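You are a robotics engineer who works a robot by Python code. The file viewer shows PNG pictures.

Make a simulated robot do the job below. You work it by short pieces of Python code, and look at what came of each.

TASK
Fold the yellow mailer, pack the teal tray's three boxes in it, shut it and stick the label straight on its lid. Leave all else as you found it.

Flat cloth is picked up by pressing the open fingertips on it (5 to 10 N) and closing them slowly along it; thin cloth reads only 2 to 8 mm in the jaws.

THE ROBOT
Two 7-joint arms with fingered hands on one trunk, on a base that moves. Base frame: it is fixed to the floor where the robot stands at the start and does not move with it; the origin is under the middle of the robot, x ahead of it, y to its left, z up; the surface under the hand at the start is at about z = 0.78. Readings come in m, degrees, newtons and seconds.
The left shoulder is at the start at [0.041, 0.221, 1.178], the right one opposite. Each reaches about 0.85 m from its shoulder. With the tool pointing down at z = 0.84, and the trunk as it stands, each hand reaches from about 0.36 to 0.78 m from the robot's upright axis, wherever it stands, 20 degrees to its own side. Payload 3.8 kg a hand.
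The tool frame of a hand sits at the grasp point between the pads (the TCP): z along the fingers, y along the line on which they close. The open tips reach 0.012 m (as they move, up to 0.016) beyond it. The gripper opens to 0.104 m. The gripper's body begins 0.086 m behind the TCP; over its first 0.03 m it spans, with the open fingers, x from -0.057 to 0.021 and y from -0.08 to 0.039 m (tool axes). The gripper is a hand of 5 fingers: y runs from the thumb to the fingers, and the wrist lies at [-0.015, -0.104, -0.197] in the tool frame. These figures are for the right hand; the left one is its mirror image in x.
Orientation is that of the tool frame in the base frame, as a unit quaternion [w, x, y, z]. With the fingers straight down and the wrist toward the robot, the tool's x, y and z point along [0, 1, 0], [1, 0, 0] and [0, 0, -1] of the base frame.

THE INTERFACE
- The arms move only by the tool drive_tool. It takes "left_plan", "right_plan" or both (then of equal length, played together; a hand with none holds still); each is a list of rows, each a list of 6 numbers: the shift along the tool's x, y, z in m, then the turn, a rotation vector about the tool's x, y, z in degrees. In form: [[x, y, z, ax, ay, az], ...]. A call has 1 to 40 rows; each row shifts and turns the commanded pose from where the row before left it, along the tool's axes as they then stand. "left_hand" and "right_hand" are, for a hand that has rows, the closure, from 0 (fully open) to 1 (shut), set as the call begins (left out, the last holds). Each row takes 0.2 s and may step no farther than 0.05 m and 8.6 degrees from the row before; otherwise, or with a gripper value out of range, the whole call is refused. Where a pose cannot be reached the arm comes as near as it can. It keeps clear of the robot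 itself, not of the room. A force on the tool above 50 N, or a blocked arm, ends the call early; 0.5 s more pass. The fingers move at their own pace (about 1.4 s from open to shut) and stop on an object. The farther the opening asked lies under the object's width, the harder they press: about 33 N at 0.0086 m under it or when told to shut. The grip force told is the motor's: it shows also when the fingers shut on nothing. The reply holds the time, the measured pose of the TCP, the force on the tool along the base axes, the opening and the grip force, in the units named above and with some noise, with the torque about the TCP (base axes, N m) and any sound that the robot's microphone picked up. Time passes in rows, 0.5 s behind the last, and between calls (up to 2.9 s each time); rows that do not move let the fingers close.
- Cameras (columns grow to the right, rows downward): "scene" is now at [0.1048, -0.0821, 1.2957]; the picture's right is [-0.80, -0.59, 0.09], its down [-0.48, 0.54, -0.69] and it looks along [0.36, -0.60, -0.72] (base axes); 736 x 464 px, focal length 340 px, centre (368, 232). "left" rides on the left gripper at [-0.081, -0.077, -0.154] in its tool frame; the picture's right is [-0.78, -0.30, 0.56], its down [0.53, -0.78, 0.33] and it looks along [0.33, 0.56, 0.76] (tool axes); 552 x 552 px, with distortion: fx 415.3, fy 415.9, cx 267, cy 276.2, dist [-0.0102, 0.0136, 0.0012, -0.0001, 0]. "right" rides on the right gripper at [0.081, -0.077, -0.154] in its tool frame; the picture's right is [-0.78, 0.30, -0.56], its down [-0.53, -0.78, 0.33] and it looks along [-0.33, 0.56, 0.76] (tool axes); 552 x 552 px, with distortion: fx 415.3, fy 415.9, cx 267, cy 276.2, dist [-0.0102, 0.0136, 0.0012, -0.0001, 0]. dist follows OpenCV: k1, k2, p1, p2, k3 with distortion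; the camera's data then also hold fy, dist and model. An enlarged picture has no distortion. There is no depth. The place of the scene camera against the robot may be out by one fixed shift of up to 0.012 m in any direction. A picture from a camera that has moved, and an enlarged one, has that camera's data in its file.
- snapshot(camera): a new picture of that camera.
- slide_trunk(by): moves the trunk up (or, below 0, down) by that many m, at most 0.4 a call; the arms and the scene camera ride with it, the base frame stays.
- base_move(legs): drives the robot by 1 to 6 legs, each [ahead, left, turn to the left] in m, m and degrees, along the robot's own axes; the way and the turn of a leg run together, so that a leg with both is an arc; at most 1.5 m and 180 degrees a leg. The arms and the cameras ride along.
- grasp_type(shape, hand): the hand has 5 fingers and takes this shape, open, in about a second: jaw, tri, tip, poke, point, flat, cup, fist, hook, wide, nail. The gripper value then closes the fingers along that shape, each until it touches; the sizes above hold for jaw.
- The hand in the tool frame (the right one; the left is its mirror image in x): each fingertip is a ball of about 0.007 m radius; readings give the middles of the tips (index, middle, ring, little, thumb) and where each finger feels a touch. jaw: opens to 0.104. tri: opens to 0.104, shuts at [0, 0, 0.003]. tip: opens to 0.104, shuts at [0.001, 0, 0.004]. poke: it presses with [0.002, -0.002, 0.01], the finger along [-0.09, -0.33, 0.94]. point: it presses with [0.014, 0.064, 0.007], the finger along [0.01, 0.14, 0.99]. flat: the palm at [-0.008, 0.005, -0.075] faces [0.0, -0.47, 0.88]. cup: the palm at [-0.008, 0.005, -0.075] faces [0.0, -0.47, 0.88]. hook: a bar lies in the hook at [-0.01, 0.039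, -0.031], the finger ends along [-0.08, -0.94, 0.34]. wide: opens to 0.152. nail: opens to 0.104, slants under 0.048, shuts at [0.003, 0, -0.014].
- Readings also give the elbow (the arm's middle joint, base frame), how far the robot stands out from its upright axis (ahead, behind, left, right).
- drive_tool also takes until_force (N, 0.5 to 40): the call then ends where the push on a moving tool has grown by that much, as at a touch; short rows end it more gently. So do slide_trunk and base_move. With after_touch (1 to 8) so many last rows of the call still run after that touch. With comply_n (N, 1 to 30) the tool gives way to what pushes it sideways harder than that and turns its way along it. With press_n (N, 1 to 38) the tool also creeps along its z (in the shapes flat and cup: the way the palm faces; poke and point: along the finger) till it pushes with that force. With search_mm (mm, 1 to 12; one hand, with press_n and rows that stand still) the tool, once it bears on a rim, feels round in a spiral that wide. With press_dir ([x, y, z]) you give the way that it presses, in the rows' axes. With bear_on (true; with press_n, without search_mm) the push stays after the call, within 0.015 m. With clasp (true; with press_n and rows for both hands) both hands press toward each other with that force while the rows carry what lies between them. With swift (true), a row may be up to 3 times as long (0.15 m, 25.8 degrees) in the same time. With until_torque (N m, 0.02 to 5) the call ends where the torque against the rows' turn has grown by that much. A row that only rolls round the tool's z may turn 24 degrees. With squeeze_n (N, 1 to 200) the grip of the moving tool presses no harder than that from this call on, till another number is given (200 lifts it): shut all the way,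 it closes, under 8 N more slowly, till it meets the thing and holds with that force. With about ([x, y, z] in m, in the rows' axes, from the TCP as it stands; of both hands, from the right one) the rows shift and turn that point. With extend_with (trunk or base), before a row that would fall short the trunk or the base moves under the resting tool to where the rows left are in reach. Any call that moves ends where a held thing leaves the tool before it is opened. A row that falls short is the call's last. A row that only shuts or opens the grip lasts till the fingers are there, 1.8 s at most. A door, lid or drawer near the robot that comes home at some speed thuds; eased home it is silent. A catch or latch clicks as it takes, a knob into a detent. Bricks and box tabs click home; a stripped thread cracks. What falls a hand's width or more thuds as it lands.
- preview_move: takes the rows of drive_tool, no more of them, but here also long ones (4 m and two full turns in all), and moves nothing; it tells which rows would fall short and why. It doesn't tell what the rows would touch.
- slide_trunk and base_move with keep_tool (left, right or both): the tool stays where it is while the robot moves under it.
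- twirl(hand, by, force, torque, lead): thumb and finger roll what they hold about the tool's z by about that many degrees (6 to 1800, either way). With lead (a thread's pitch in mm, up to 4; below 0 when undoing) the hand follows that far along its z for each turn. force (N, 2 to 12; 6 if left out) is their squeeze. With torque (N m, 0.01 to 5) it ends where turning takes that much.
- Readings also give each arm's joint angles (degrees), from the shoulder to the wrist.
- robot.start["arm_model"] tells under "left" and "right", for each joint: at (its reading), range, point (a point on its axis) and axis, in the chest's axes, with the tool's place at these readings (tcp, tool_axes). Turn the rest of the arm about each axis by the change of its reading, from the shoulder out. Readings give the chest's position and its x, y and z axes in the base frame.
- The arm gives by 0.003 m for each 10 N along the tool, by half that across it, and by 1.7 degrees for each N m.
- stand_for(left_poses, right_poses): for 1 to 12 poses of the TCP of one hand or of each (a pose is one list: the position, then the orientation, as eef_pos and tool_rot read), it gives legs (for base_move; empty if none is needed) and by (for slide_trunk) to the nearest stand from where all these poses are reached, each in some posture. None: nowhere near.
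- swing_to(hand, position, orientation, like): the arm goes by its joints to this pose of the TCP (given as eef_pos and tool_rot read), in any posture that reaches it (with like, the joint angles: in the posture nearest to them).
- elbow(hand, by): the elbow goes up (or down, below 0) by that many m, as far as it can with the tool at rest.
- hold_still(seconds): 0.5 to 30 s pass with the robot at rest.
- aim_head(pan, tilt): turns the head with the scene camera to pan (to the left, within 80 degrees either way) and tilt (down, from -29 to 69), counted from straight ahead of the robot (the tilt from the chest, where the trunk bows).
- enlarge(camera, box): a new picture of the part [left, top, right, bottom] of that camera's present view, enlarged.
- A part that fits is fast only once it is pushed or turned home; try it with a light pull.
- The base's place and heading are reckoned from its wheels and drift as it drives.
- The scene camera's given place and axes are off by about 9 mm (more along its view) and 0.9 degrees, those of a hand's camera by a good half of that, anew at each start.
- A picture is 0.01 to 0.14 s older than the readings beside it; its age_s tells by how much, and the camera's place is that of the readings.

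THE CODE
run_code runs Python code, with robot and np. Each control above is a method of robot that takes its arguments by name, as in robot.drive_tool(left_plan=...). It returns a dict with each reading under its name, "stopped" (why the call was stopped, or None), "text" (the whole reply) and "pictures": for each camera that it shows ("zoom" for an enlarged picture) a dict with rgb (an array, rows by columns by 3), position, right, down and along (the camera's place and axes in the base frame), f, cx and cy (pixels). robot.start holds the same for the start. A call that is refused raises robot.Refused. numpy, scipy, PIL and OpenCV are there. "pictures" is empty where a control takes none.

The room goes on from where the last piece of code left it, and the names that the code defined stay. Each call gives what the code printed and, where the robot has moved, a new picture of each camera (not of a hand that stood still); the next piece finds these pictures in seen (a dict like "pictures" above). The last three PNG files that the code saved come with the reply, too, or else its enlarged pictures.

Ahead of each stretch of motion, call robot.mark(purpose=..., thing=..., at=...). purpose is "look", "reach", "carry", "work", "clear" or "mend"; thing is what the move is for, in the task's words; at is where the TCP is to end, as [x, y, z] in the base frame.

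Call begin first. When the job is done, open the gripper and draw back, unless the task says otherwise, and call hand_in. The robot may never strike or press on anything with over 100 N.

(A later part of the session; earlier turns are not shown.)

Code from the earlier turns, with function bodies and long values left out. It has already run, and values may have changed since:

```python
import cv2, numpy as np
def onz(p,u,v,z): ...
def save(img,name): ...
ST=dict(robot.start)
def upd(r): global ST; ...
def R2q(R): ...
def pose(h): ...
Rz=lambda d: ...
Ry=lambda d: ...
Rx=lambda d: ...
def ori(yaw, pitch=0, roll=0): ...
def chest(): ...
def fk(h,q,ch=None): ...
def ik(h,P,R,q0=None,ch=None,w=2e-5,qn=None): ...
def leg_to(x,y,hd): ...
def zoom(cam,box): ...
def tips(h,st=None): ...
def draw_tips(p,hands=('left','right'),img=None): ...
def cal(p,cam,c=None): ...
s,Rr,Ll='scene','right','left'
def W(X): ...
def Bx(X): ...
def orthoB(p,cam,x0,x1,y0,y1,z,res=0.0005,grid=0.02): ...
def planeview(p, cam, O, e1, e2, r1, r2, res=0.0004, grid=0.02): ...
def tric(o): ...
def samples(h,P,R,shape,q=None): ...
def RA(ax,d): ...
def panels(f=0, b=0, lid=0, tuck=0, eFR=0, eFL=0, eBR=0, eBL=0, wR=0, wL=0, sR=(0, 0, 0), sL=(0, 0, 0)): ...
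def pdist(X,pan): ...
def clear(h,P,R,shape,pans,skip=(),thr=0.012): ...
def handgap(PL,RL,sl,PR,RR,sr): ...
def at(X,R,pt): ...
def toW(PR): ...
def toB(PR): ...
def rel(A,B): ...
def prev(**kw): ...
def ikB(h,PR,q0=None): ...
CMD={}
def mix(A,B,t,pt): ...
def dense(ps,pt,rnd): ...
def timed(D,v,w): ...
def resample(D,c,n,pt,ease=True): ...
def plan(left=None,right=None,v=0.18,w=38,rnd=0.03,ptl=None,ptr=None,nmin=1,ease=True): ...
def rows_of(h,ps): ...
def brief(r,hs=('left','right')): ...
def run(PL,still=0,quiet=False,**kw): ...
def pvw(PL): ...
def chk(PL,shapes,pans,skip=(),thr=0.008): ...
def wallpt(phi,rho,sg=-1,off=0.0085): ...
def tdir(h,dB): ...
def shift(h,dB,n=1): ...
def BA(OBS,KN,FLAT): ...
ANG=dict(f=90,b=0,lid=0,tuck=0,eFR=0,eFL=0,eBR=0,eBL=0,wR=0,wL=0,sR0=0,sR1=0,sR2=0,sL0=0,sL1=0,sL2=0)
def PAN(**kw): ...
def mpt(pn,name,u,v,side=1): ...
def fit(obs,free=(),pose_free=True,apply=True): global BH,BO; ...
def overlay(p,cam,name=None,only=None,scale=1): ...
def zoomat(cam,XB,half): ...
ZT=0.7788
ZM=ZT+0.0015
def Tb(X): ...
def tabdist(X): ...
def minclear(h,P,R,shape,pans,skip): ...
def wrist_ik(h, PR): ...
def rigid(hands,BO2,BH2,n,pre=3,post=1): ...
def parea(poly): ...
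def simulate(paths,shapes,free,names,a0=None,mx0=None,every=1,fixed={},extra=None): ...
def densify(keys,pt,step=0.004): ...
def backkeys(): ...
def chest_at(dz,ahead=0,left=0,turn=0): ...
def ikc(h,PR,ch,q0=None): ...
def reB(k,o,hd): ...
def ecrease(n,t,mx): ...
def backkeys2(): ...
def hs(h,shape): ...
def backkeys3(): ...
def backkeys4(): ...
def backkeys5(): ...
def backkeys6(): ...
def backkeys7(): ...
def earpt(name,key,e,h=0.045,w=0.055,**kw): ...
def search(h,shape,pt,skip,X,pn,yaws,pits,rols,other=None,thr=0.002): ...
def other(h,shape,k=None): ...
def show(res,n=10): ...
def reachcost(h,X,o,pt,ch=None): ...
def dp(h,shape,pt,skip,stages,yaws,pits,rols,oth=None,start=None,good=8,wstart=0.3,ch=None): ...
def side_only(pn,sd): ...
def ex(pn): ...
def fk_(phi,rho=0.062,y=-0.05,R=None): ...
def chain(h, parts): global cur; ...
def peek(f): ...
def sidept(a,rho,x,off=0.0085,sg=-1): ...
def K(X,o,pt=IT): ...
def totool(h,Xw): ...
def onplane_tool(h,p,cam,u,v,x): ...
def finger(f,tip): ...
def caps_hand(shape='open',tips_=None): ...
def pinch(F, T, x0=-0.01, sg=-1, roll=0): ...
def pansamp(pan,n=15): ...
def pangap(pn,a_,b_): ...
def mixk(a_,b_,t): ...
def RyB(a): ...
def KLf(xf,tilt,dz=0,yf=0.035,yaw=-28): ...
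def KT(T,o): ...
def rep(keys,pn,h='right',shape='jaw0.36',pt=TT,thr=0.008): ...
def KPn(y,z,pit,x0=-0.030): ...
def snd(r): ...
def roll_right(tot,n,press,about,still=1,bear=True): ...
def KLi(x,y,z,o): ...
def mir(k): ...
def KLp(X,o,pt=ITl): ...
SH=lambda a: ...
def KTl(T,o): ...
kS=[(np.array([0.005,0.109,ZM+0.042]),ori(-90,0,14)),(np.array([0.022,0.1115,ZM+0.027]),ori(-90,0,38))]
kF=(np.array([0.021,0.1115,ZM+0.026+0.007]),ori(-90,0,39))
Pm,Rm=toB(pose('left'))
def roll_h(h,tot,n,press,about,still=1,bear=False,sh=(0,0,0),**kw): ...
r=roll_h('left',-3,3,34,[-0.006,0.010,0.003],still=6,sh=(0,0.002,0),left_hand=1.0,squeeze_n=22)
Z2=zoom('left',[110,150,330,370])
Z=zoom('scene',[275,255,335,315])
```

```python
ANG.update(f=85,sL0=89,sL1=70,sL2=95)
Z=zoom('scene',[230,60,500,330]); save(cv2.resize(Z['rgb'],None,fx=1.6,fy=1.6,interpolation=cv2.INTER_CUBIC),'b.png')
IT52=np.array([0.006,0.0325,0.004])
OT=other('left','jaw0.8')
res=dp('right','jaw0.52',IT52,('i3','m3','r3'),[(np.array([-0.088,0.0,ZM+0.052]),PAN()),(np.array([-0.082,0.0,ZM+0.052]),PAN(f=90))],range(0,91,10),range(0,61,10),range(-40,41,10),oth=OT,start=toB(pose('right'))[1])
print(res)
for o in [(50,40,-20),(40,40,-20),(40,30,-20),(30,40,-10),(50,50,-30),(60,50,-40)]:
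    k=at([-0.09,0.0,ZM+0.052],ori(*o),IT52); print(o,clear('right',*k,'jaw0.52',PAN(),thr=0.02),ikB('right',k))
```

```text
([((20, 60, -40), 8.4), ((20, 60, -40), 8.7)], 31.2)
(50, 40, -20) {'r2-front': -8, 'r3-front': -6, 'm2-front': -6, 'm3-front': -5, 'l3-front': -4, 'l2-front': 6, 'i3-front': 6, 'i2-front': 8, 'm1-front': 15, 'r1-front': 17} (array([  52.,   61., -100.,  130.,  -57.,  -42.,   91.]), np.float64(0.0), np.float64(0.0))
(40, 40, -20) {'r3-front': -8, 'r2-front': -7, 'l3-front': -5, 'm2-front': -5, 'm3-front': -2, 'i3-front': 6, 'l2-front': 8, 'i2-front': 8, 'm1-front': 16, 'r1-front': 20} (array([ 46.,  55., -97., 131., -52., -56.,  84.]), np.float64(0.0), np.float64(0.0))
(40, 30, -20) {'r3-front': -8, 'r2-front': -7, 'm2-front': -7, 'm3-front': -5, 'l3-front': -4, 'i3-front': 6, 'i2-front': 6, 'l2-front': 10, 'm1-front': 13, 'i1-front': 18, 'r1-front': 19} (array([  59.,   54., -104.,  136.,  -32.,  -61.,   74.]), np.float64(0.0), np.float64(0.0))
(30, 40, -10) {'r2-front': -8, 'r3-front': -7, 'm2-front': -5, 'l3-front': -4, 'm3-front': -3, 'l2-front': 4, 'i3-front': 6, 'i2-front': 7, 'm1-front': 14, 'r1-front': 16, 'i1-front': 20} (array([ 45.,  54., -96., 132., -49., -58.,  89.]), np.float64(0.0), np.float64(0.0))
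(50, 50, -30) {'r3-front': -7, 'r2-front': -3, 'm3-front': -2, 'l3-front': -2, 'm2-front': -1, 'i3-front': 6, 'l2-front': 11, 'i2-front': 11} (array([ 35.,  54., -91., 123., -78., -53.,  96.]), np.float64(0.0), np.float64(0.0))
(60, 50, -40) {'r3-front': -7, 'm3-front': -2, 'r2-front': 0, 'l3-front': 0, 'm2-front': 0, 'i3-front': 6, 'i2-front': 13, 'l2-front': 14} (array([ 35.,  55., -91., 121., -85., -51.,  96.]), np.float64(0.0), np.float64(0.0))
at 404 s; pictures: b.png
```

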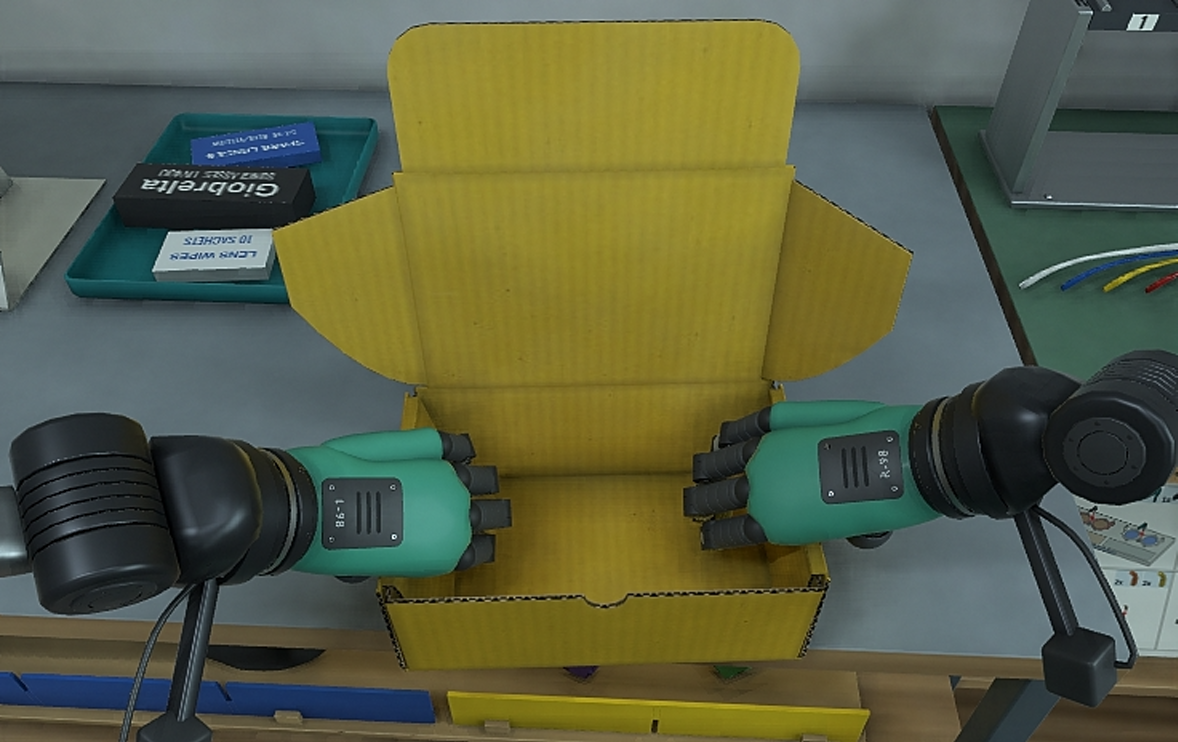

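```python
r=robot.drive_tool(left_plan=[[0]*6]*6,press_n=5,press_dir=tdir('left',[0,0,-1])); upd(r); CMD.pop('left',None); brief(r)
print(ST['left_wrist_torque'],ST['left_fingertips'])
Z2=zoom('left',[110,150,330,370]); save(Z2['rgb'],'b.png')
Z=zoom('scene',[275,255,335,315]); save(Z['rgb'],'a.png')
```

```text
t=406.1 stop=None
 l tcp[0.0178 0.1109 0.8007] idx[0.0145 0.0875 0.7914] thb[0.0178 0.1214 0.7985] F[  3.5 -18.1   6.6] w=0.0204 g=21.6 q=[66, 60, -88, 117, -142, 29, 158]
 r tcp[ 0.0118 -0.1074  0.7971] idx[ 0.0082 -0.0723  0.7914] thb[ 0.0135 -0.1404  0.7935] F[ 1.5  7.  25.1] w=0.0516 g=0.1 q=[75, 57, -93, 106, -93, 26, 117]
  >left_mean force: [-1.4, -19.57, 9.68]
  >left_touch: [[-0.0069, 0.0202, 0.0046], [0.0102, 0.0172, 0.0051], [0.0273, 0.0141, 0.002], -, [-0.002, -0.0049, 0.002]]
  >right_mean force: [2.95, 7.06, 25.61]
  >right_still pressing with: 25
  >right_touch: [[0.0111, 0.0372, 0.0124], -, -, -, -]
  >left joints allow a turn about the tool's z of: [240.0, -10.0]
[0.99, 1.02, 0.57] [[-0.008, 0.0237, 0.0041], [0.0107, 0.0214, 0.0044], [0.028, 0.0187, 0.0005], [0.0418, 0.0172, -0.0122], [-0.0016, -0.0104, 0.0021]]
at 406 s; pictures: scene, b.png, a.png
```

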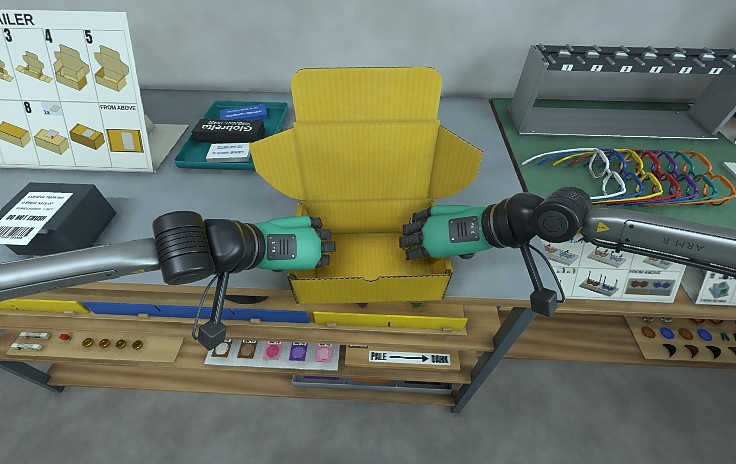

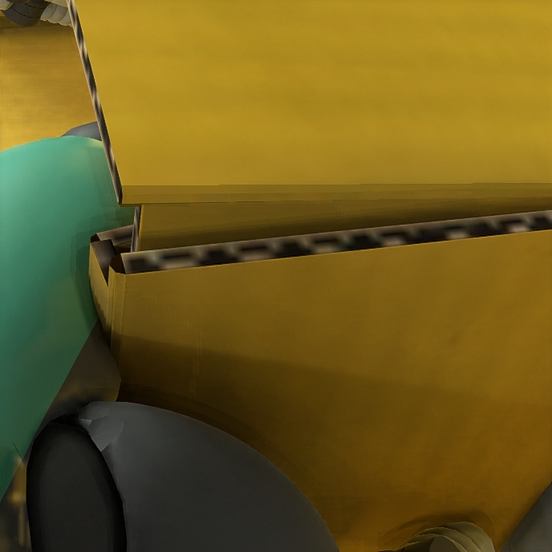

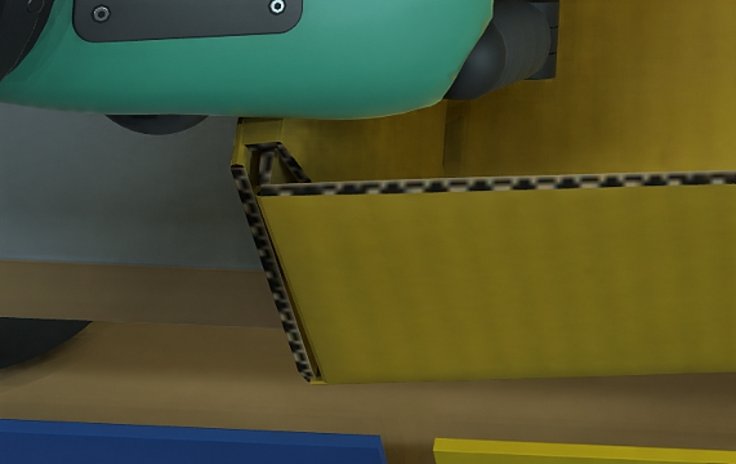

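```python
Za=zoom('scene',[290,195,350,245]); save(np.clip(Za['rgb'].astype(float)*1.5,0,255).astype(np.uint8),'a.png')
Zb=zoom('scene',[295,255,345,290]); save(np.clip(Zb['rgb'].astype(float)*1.6,0,255).astype(np.uint8),'b.png')
Zc=zoom('scene',[410,185,470,235]); save(np.clip(Zc['rgb'].astype(float)*1.5,0,255).astype(np.uint8),'c.png')
```

```text
at 406 s; pictures: a.png, b.png, c.png
```

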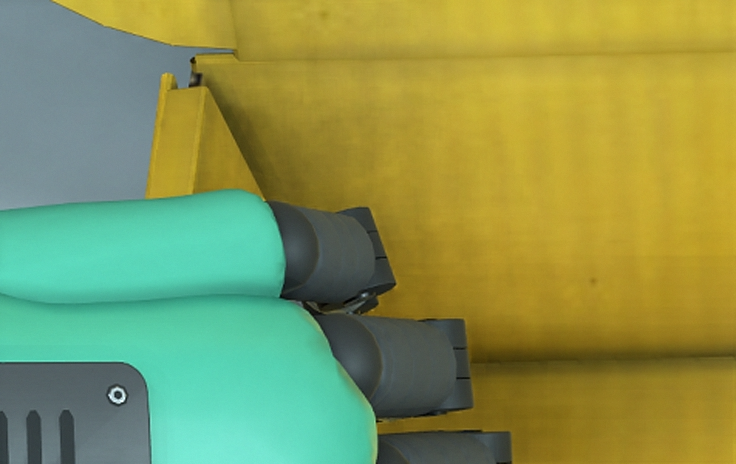

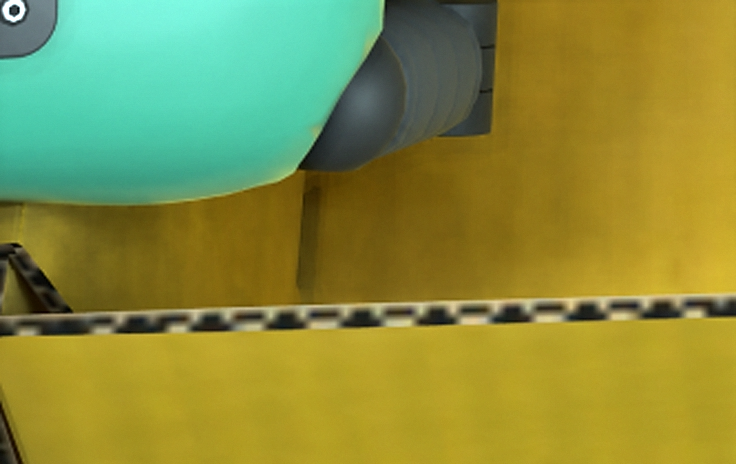

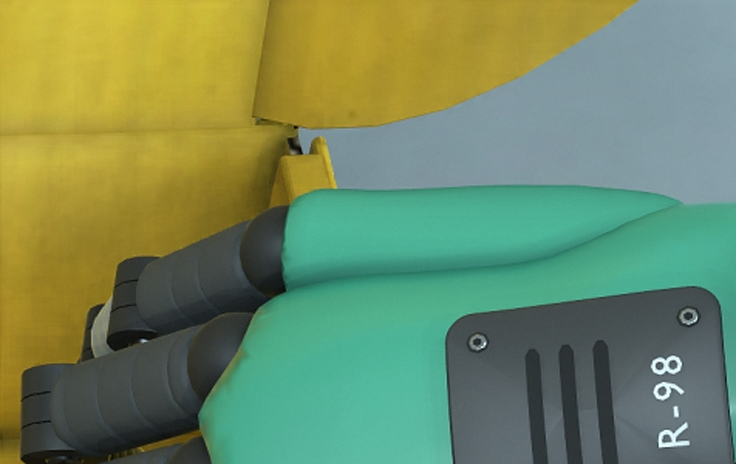

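```python
r=roll_h('left',9,3,6,[-0.006,0.020,0.003],still=4,sh=(0,-0.002,0.003))
Z2=zoom('left',[110,150,330,370]); save(Z2['rgb'],'b.png')
Z=zoom('scene',[275,255,335,315]); save(Z['rgb'],'a.png')
```

```text
t=407.7 stop=None
 l tcp[0.0181 0.1166 0.7979] idx[0.0136 0.0989 0.7917] thb[0.0179 0.1214 0.797 ] F[-3.6 -5.   6.9] w=0.0166 g=22.1 q=[73, 59, -91, 113, -124, 29, 148]
 r tcp[ 0.0112 -0.1056  0.7959] idx[ 0.0086 -0.0706  0.7906] thb[ 0.0129 -0.1387  0.7925] F[ 2.1  7.5 24.1] w=0.0512 g=0.1 q=[75, 57, -93, 106, -93, 26, 117]
  >left_mean force: [-4.72, -4.57, 6.23]
  >left_touch: [[-0.0059, 0.0126, 0.003], [0.011, 0.0116, 0.0025], [0.0269, 0.0108, 0.0], -, [-0.0005, 0.0002, 0.0003]]
  >right_mean force: [3.56, 6.38, 24.77]
  >right_still pressing with: 25
  >right_touch: [[0.0105, 0.0358, 0.0118], -, -, -, -]
  >left joints allow a turn about the tool's z of: [250.0, -10.0]
[0.33, 0.02, 0.17] [[-0.0067, 0.018, 0.0023], [0.0112, 0.017, 0.0033], [0.027, 0.0165, -0.0002], [0.0434, 0.0163, -0.0116], [-0.0007, -0.0047, 0.0008]]
at 408 s; pictures: scene, left, b.png, a.png
```

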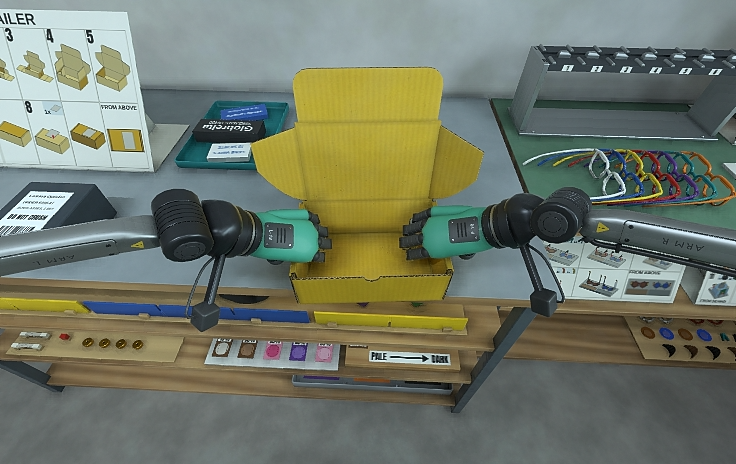

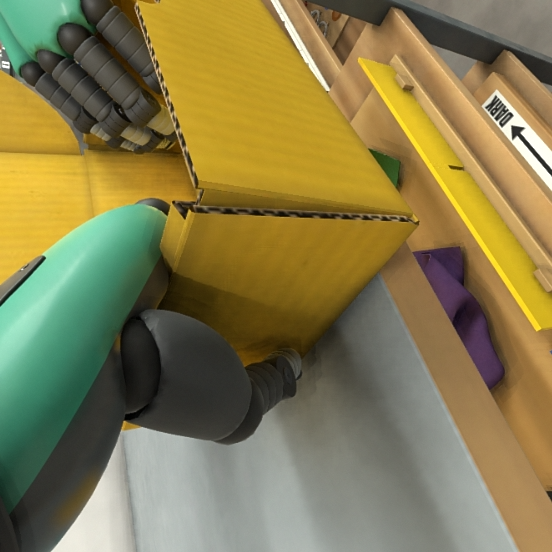

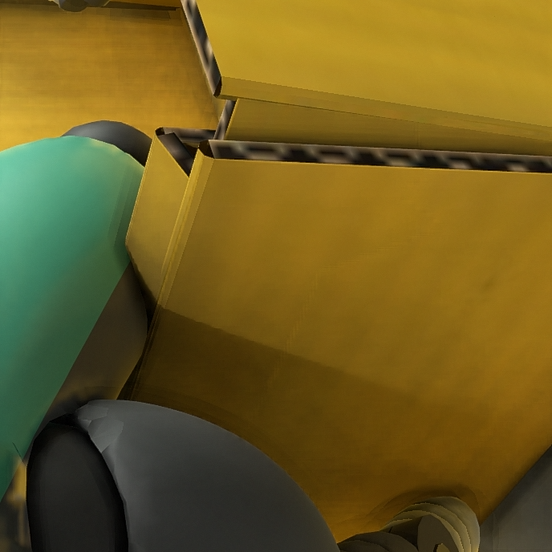

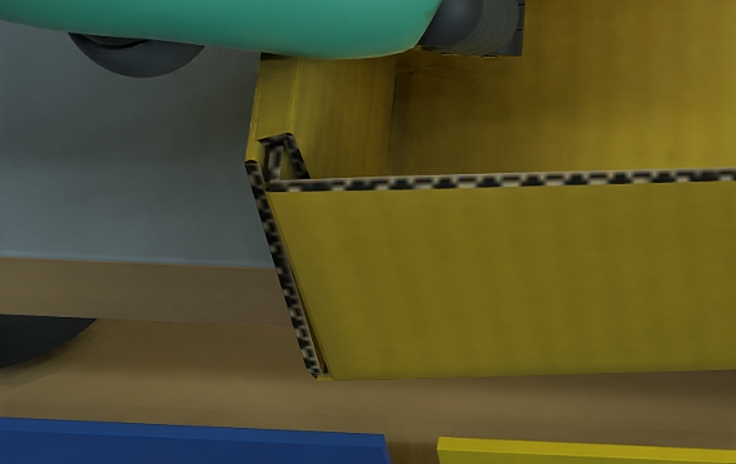

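```python
r=roll_h('left',-11,4,36,[-0.006,0.012,0.003],still=3)
Z2=zoom('left',[110,150,330,370]); save(Z2['rgb'],'b.png')
Z=zoom('scene',[275,255,335,315]); save(Z['rgb'],'a.png')
```

```text
t=409.4 stop=None
 l tcp[0.0204 0.1134 0.8024] idx[0.018  0.0998 0.7965] thb[0.0169 0.1209 0.798 ] F[ 6.7 -9.3 35.4] w=0.0144 g=22.5 q=[66, 59, -86, 117, -143, 31, 157]
 r tcp[ 0.0109 -0.1078  0.7962] idx[ 0.0088 -0.0721  0.792 ] thb[ 0.0125 -0.1408  0.7928] F[ 0.5  4.6 24.4] w=0.0519 g=0.1 q=[75, 57, -93, 106, -93, 26, 117]
  >left_mean force: [3.84, -10.39, 37.63]
  >left_touch: [[-0.0061, 0.0092, 0.0029], [0.011, 0.0078, 0.0031], [0.0272, 0.0067, 0.0], -, [-0.0053, -0.003, 0.0004]]
  >right_mean force: [3.2, 5.82, 25.22]
  >right_still pressing with: 25
  >right_touch: [[0.0091, 0.0377, 0.012], -, -, -, -]
  >left joints allow a turn about the tool's z of: [240.0, -10.0]
[1.73, 3.16, 1.01] [[-0.0051, 0.014, 0.0021], [0.0114, 0.0135, 0.0019], [0.0269, 0.0136, -0.0011], [0.0434, 0.0163, -0.0116], [-0.0058, -0.0072, 0.0014]]
at 409 s; pictures: scene, left, b.png, a.png
```

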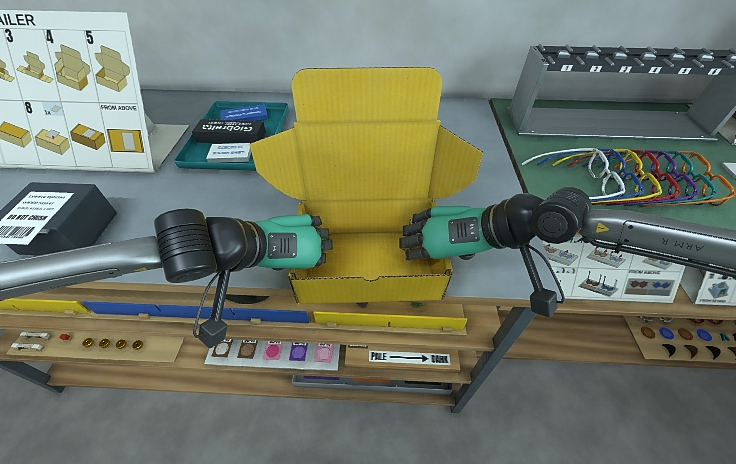

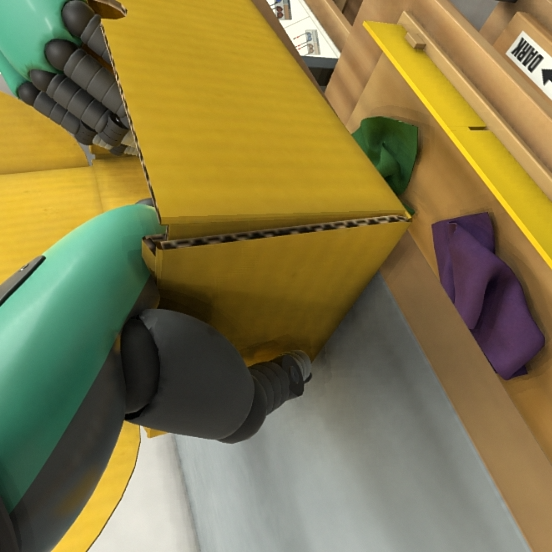

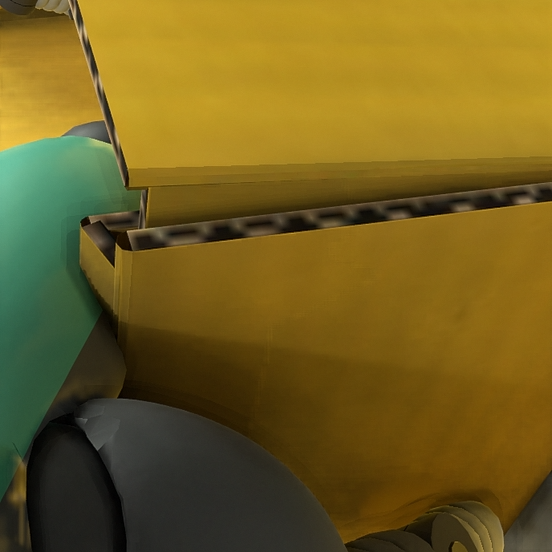

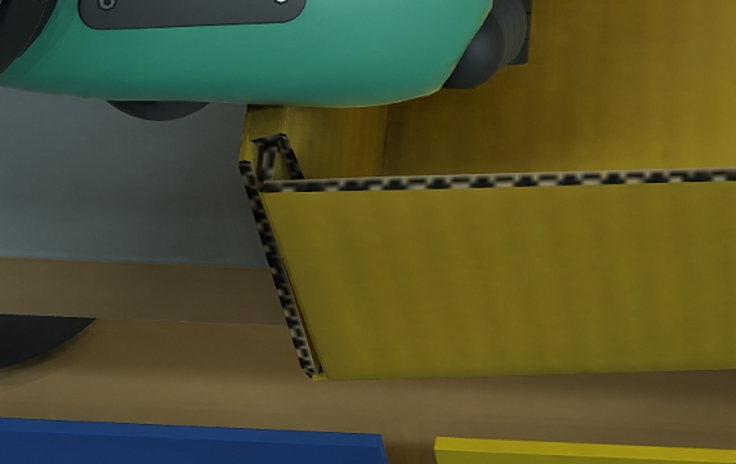

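```python
Pm,Rm=toB(pose('left'))
for t,c in zip(ST['left_touch'],ST['left_fingertips']):
    if t is not None: print(np.round(Pm+Rm@np.array(t)-[0,0,ZM],4), np.round(Pm+Rm@np.array(c)-[0,0,ZM],4))
Zb=zoom('scene',[280,250,340,310]); save(np.clip(cv2.resize(Zb['rgb'],None,fx=1.5,fy=1.5,interpolation=cv2.INTER_CUBIC).astype(float)*1.6,0,255).astype(np.uint8),'a.png')
Zc=zoom('scene',[400,245,460,305]); save(np.clip(cv2.resize(Zc['rgb'],None,fx=1.5,fy=1.5,interpolation=cv2.INTER_CUBIC).astype(float)*1.6,0,255).astype(np.uint8),'b.png')
```

```text
[0.0178 0.1046 0.0153] [0.018  0.0998 0.0162]
[0.0308 0.1054 0.0264] [0.0304 0.0996 0.0272]
[0.041  0.1057 0.0394] [0.0402 0.0987 0.0396]
[0.0167 0.1166 0.0185] [0.0169 0.1209 0.0177]
at 409 s; pictures: a.png, b.png
```

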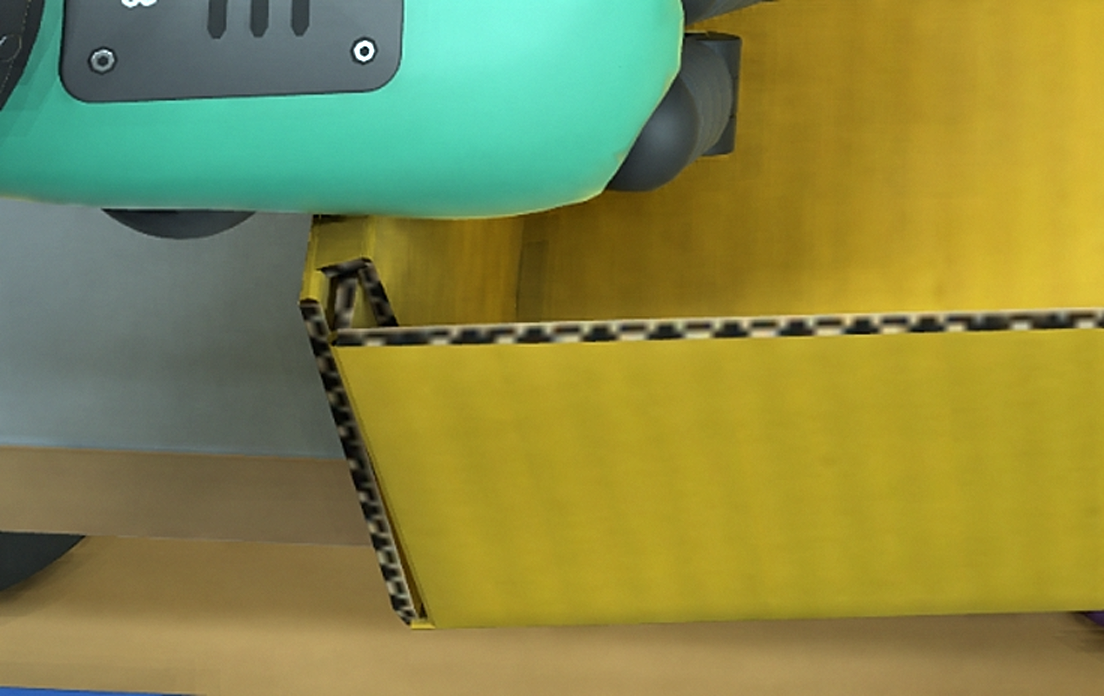

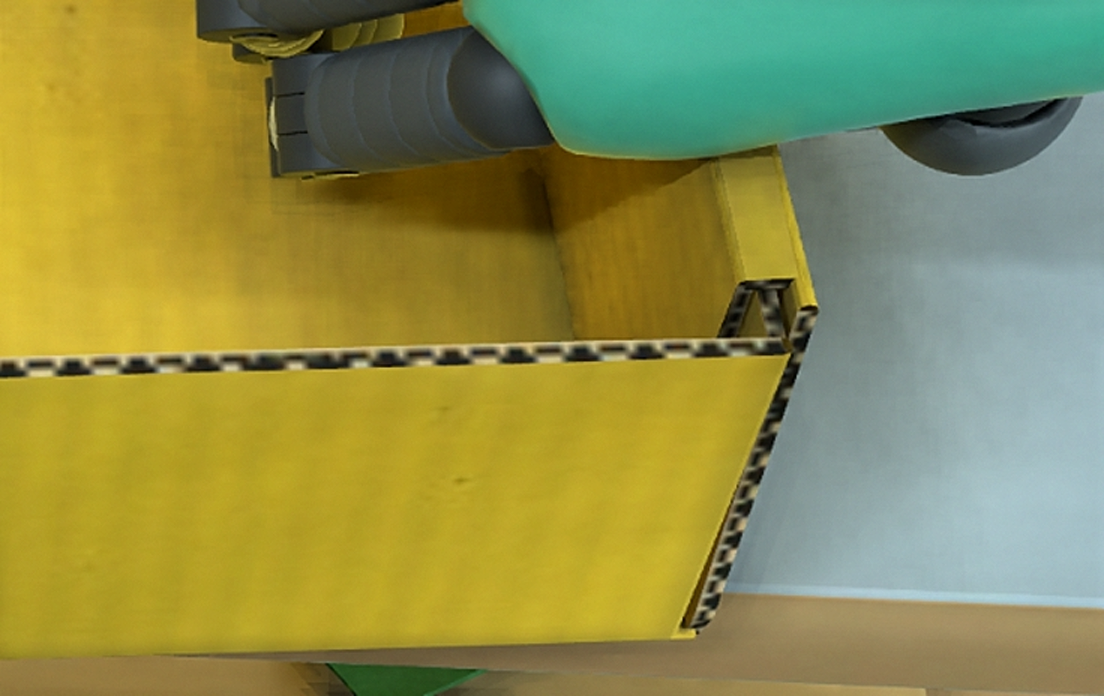

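```python
def bz(p,u,v,z,cam='scene'): return Bx(onz(cal(p,cam),u/1.5,v/1.5,z))
Lc=bz(Zb,412,627,ZT+0.0005); Rc=bz(Zc,696,636,ZT+0.0005)
print('base near corners',Lc,Rc, np.degrees(np.arctan2(Rc[0]-Lc[0],Lc[1]-Rc[1])))
Lo=bz(Zb,403,616,ZM+0.002); Ro=bz(Zc,704,624,ZM+0.002); print('outer bottom',Lo,Ro)
yaw_=np.arctan2(Rc[0]-Lc[0],Lc[1]-Rc[1]); mid=(Lo+Ro)/2
def loc(X): d=X-mid; return np.round([d[0]*np.cos(yaw_)+d[1]*np.sin(yaw_)-0.0735,-d[0]*np.sin(yaw_)+d[1]*np.cos(yaw_)],4)
print('outer',loc(Lo),loc(Ro))
for u,v in ((523,235),(518,300)): print('L',loc(bz(Zb,u,v,ZT+0.003+0.0038)))
for u,v in ((552,235),(572,335)): print('R',loc(bz(Zc,u,v,ZT+0.003+0.0005)))
print('tops',loc(bz(Zb,310,303,ZM+0.079)),loc(bz(Zc,809,309,ZM+0.079)))
```

```text
base near corners [-0.0676  0.1172  0.7793] [-0.0733 -0.1109  0.7793] -1.430700914151617
outer bottom [-0.0676  0.1179  0.7823] [-0.0732 -0.1115  0.7823]
outer [-0.0735  0.1148] [-0.0735 -0.1148]
L [-0.014   0.1032]
L [-0.0252  0.103 ]
R [-0.0081 -0.1041]
R [-0.0258 -0.1042]
tops [-0.075   0.1138] [-0.0749 -0.1144]
at 409 s; pictures: none, as the robot has not moved
```

```python
r=robot.drive_tool(left_plan=[[0]*6]*6,left_hand=1.0,squeeze_n=40,press_n=24,press_dir=tdir('left',[0,0,-1])); upd(r); CMD.pop('left',None); brief(r)
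print(ST['left_wrist_torque'],ST['left_fingertips'])
Z2=zoom('left',[110,150,330,370]); save(Z2['rgb'],'b.png')
Zb=zoom('scene',[280,250,340,310]); save(np.clip(cv2.resize(Zb['rgb'],None,fx=1.5,fy=1.5,interpolation=cv2.INTER_CUBIC).astype(float)*1.6,0,255).astype(np.uint8),'a.png')
```

```text
t=410.8 stop=None
 l tcp[0.0181 0.1139 0.8023] idx[0.0175 0.1012 0.796 ] thb[0.017  0.1213 0.7981] F[12.1 -9.7 25.4] w=0.0113 g=33.4 q=[65, 60, -85, 117, -142, 31, 158]
 r tcp[ 0.011  -0.1074  0.796 ] idx[ 0.0087 -0.0731  0.7899] thb[ 0.0126 -0.1404  0.7926] F[ 0.5  7.3 25.3] w=0.0517 g=0.1 q=[75, 57, -93, 106, -93, 26, 117]
  >left_mean force: [8.27, -11.71, 27.58]
  >left_touch: [[-0.0053, 0.01, 0.0032], [0.0109, 0.0093, 0.0036], [0.0266, 0.0077, 0.0], -, [-0.0039, -0.0016, 0.0017]]
  >right_mean force: [1.46, 5.75, 25.79]
  >right_still pressing with: 25
  >right_touch: [[0.0094, 0.0362, 0.0115], -, -, -, -]
  >left joints allow a turn about the tool's z of: [240.0, -10.0]
[1.51, 2.27, 0.87] [[-0.0043, 0.013, 0.0037], [0.011, 0.0144, 0.003], [0.028, 0.0129, -0.0011], [0.0434, 0.0141, -0.012], [-0.0037, -0.0072, 0.0029]]
at 411 s; pictures: scene, b.png, a.png
```

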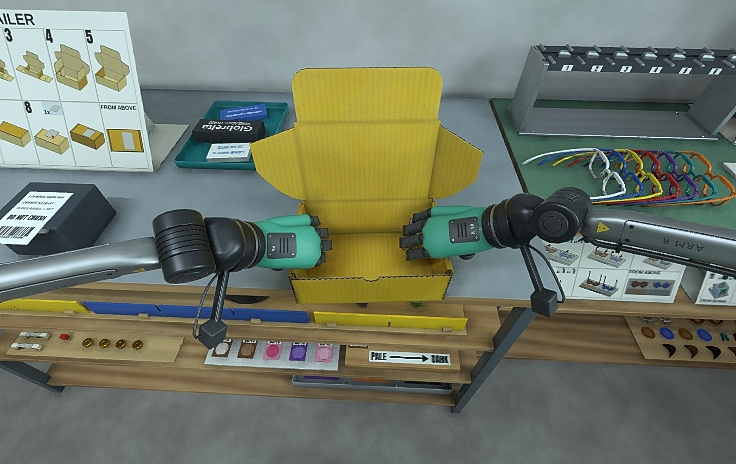

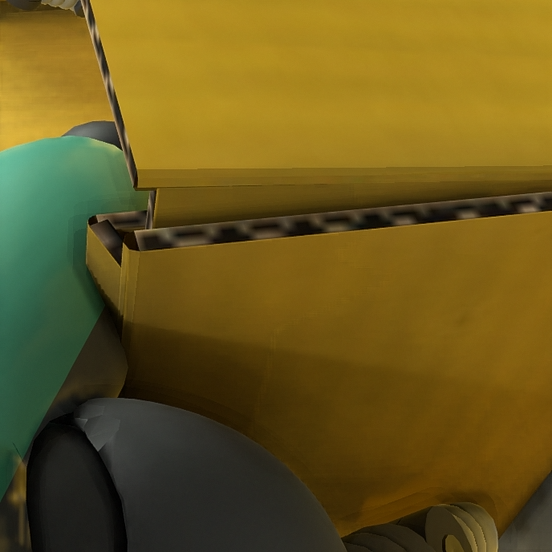

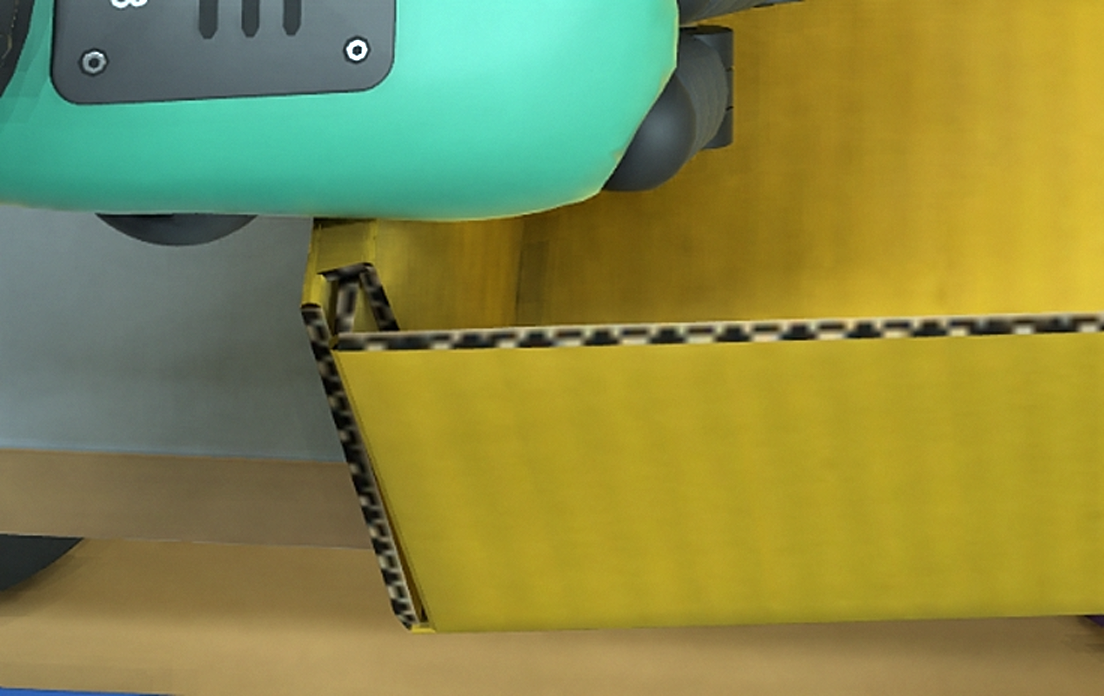

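```python
dx=np.array(tdir('left',[1,0,0]))*0.001; dy=np.array(tdir('left',[0,1,0]))*0.001
rows=[[*map(float,dx+dy*0.7),0,0,0]]*2+[[0]*6]*4
r=robot.drive_tool(left_plan=rows,press_n=38,press_dir=tdir('left',[0,0,-1])); upd(r); CMD.pop('left',None); brief(r)
print(ST['left_wrist_torque'],ST['left_fingertips'])
Z2=zoom('left',[110,150,330,370]); save(Z2['rgb'],'b.png')
Zb=zoom('scene',[280,250,340,310]); save(np.clip(cv2.resize(Zb['rgb'],None,fx=1.5,fy=1.5,interpolation=cv2.INTER_CUBIC).astype(float)*1.6,0,255).astype(np.uint8),'a.png')
```

```text
t=412.2 stop=None
 l tcp[0.0186 0.1136 0.8023] idx[0.0166 0.1007 0.7973] thb[0.0176 0.121  0.7982] F[  4.  -11.3  39.2] w=0.0114 g=32.9 q=[65, 59, -86, 117, -142, 30, 157]
 r tcp[ 0.0106 -0.1079  0.7961] idx[ 0.008  -0.0724  0.791 ] thb[ 0.0122 -0.1409  0.7927] F[ 2.8  6.9 23.7] w=0.0518 g=0.0 q=[75, 57, -93, 106, -93, 26, 117]
  >left_mean force: [3.19, -11.83, 37.52]
  >left_touch: [[-0.0056, 0.0087, 0.0029], [0.0107, 0.0092, 0.003], [0.0266, 0.0084, 0.0002], -, [-0.0037, -0.0028, 0.0022]]
  >right_mean force: [4.02, 6.33, 23.94]
  >right_still pressing with: 25
  >right_touch: [[0.0102, 0.0365, 0.0123], -, -, -, -]
  >left joints allow a turn about the tool's z of: [240.0, -10.0]
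[1.97, 3.06, 1.15] [[-0.0044, 0.0131, 0.0018], [0.0107, 0.0129, 0.0019], [0.0267, 0.013, -0.0008], [0.0434, 0.0141, -0.012], [-0.0037, -0.0072, 0.0029]]
at 412 s; pictures: scene, b.png, a.png
```

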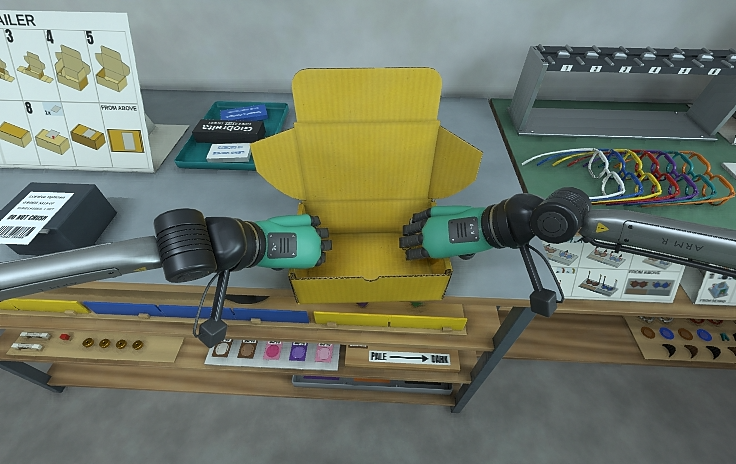

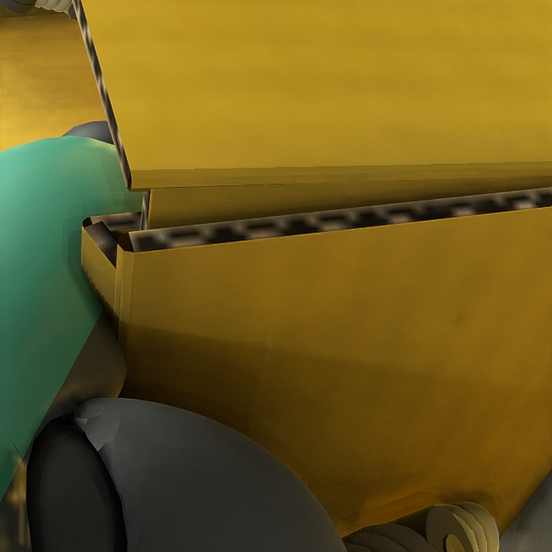

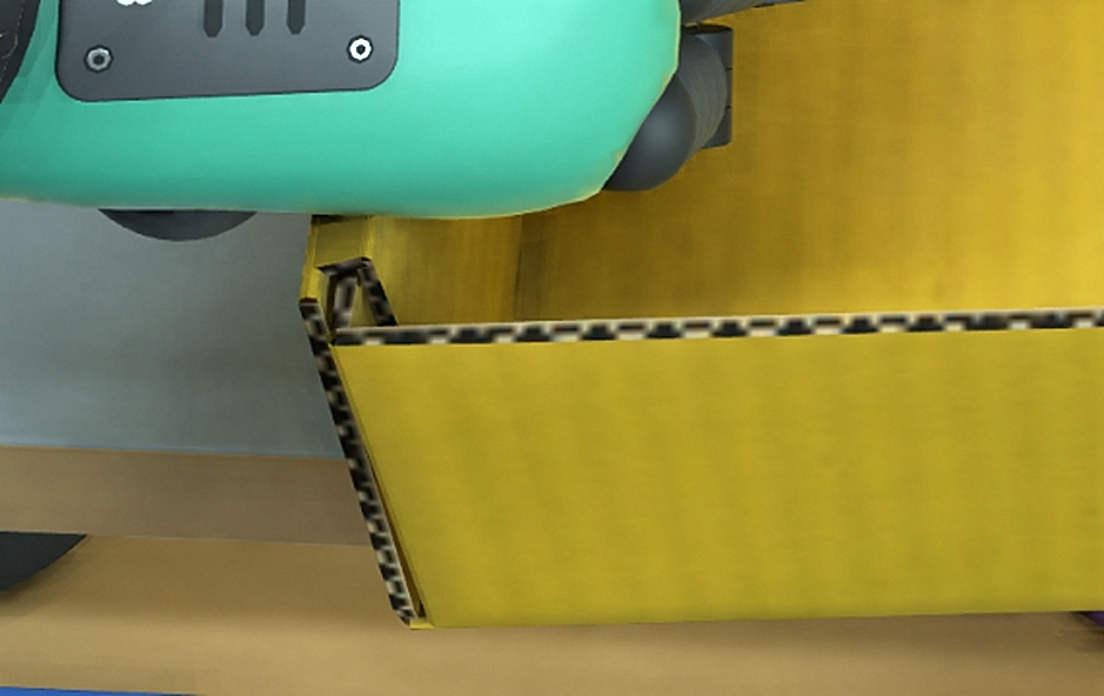

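```python
r=robot.drive_tool(left_plan=[[0]*6]*2,press_n=26,press_dir=tdir('left',[0,0,-1]),bear_on=True); upd(r); CMD.pop('left',None)
CMD.pop('right',None)
Pr,R_=toB(pose('right'))
oP=(48,48,-26)
kPu=at([-0.104,0.035,ZM+0.052],ori(*oP),IT52)
kUp=[(Pr+[0,0,0.06],R_),(np.array([-0.02,-0.095,ZM+0.125]),ori(85,8,-26))]
kOn=[(np.array([-0.115,-0.04,ZM+0.112]),ori(60,35,-26)),at([-0.112,0.03,ZM+0.06],ori(*oP),IT52),kPu]
pa=densify([(Pr,R_)]+kUp+kOn,np.zeros(3))
print(chk({'right':[toW(k) for k in pa[3:]]},{'right':'jaw0.52','left':'jaw0.9'},PAN(),thr=0.012))
Pall=chain('right',[(kUp,dict(v=0.14,w=38,rnd=0.02)),(kOn,dict(v=0.14,w=38,rnd=0.02))]); txt=pvw({'right':Pall}); print(txt)
robot.mark(purpose='reach',thing='yellow mailer: front wall',at=[float(v) for v in toW(kPu)[0]])
r=run(plan(right=kUp,v=0.14,w=38,rnd=0.02)); CMD.pop('right',None)
```

```text
near: {'r:palm-stripR': (6, 0), 'r:palm-inR': (6, 0), 'r:r3-front': (6, 82), 'r:palm-earFR': (8, 0), 'r:t1-outR': (9, 0), 'r:palm-outR': (9, 0), 'r:t1-stripR': (9, 0), 'r:r2-front': (9, 82), 'r:l3-front': (10, 82), 'r:m3-front': (11, 82), 'r:m2-front': (12, 82)} gap: (61, 'palm', 'm2', 82)
18 rows: every row is in reach
t=415.3 stop=None
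 r tcp[-0.0209 -0.0975  0.8872] idx[-0.0226 -0.0668  0.8846] thb[-0.022  -0.1302  0.8815] F[-0.6  1.3 -0.4] w=0.0495 g=0.0 q=[81, 64, -87, 119, -94, 35, 134]
  >left_still pressing with: 26
  >left_touch: [[-0.0047, 0.0103, 0.0033], [0.0109, 0.0092, 0.0022], [0.0272, 0.0077, -0.0006], -, [-0.0019, 0.0005, 0.0005]]
  >right joints allow a turn about the tool's z of: [20.0, -260.0]
  >heard: click, click
at 415 s; pictures: scene, right, left
```

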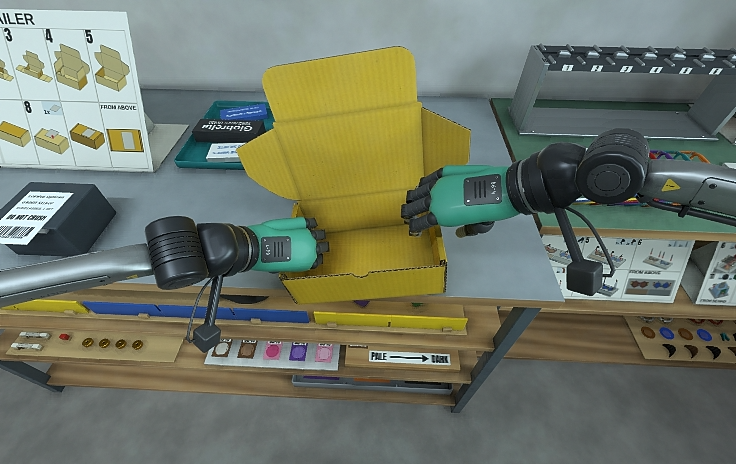

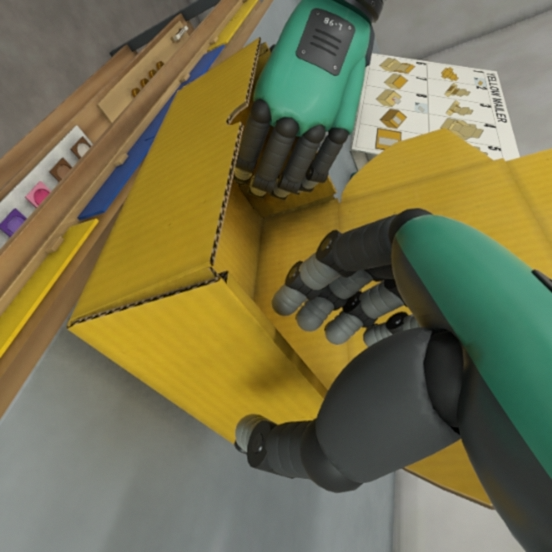

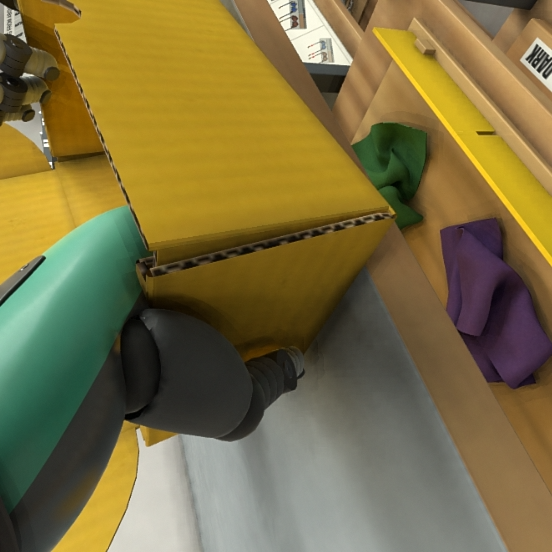

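```python
print(ST['left_ft_force'],ST['left_wrist_torque'],ST['left_fingertips'])
Pm,Rm=toB(pose('left')); print(Pm,np.round(Rm,3))
Z=zoom('scene',[230,170,470,320]); save(Z['rgb'],'a.png')
print(tric([(seen['right'],Rr,68,326),(Z,s,655,378)]), ZT)
```

```text
[-1.4, 2.3, 26.3] [0.52, 1.56, -0.14] [[-0.0048, 0.0139, 0.0019], [0.0107, 0.0129, 0.0019], [0.0273, 0.0119, -0.001], [0.0434, 0.0141, -0.012], [-0.0027, -0.0038, 0.0012]]
[0.0176 0.1171 0.7997] [[ 0.749 -0.01   0.663]
 [-0.023 -1.     0.011]
 [ 0.663 -0.023 -0.749]]
(array([ 0.2615, -0.6119,  0.8125]), [np.float64(0.0005406667100790954), np.float64(0.000540666710079081)]) 0.7788
at 415 s; pictures: a.png
```

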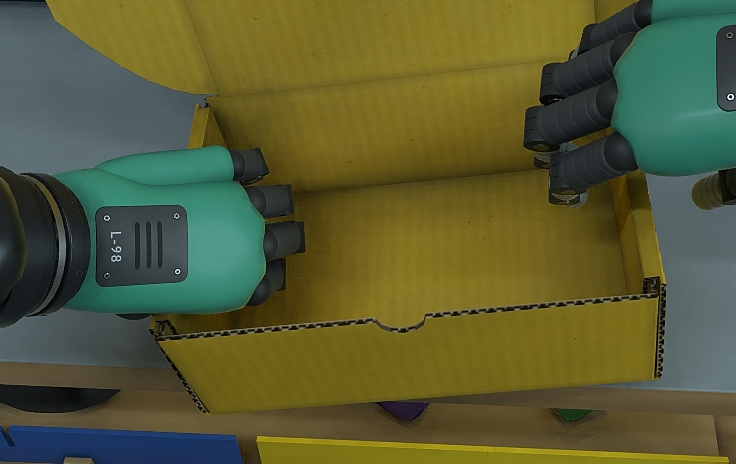

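```python
robot.mark(purpose='mend',thing='yellow mailer: set the tipped box flat',at=[float(v) for v in pose('left')[0]])
ax=Rm.T@np.array([1,0,0.]); ab=Rm.T@(np.array([0.0,0.119,ZT])-Pm)
rows=[[0,0,0,*map(float,ax*8/5)]]*5+[[0]*6]*2
r=robot.drive_tool(left_plan=rows,about=[float(v) for v in ab],press_n=8,press_dir=tdir('left',[0,0,-1])); upd(r); CMD.pop('left',None); brief(r)
print(ST['left_ft_force'],ST['left_wrist_torque'],ST['left_fingertips'])
Z=zoom('scene',[230,170,470,320]); save(Z['rgb'],'a.png')
Zr=robot.snapshot(camera='right')['pictures']['right']; save(Zr['rgb'],'b.png')
```

```text
t=416.9 stop=None
 l tcp[0.0195 0.1148 0.8011] idx[0.0173 0.1019 0.7942] thb[0.0181 0.1184 0.7995] F[-3.2 -1.   9.5] w=0.0123 g=33.4 q=[63, 58, -84, 118, -147, 38, 155]
 r tcp[-0.019  -0.0961  0.8873] idx[-0.0208 -0.0654  0.8847] thb[-0.02   -0.1288  0.8816] F[-0.3 -0.5  0.2] w=0.0495 g=0.0 q=[81, 64, -87, 119, -94, 35, 134]
  >left_mean force: [-2.69, -0.22, 8.77]
  >left_touch: [[-0.0049, 0.0096, 0.0029], [0.0098, 0.0091, 0.0029], [0.0272, 0.0075, -0.0002], -, [-0.0033, 0.0003, 0.0004]]
  >right_mean force: [0.03, 0.07, -0.01]
  >left joints allow a turn about the tool's z of: [240.0, -10.0]
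[-3.4, -0.2, 9.5] [0.22, 0.6, 0.06] [[-0.0048, 0.0139, 0.0019], [0.0107, 0.0129, 0.0019], [0.0273, 0.0119, -0.001], [0.0434, 0.0141, -0.012], [-0.0025, -0.0032, 0.0006]]
at 417 s; pictures: scene, left, a.png, b.png
```

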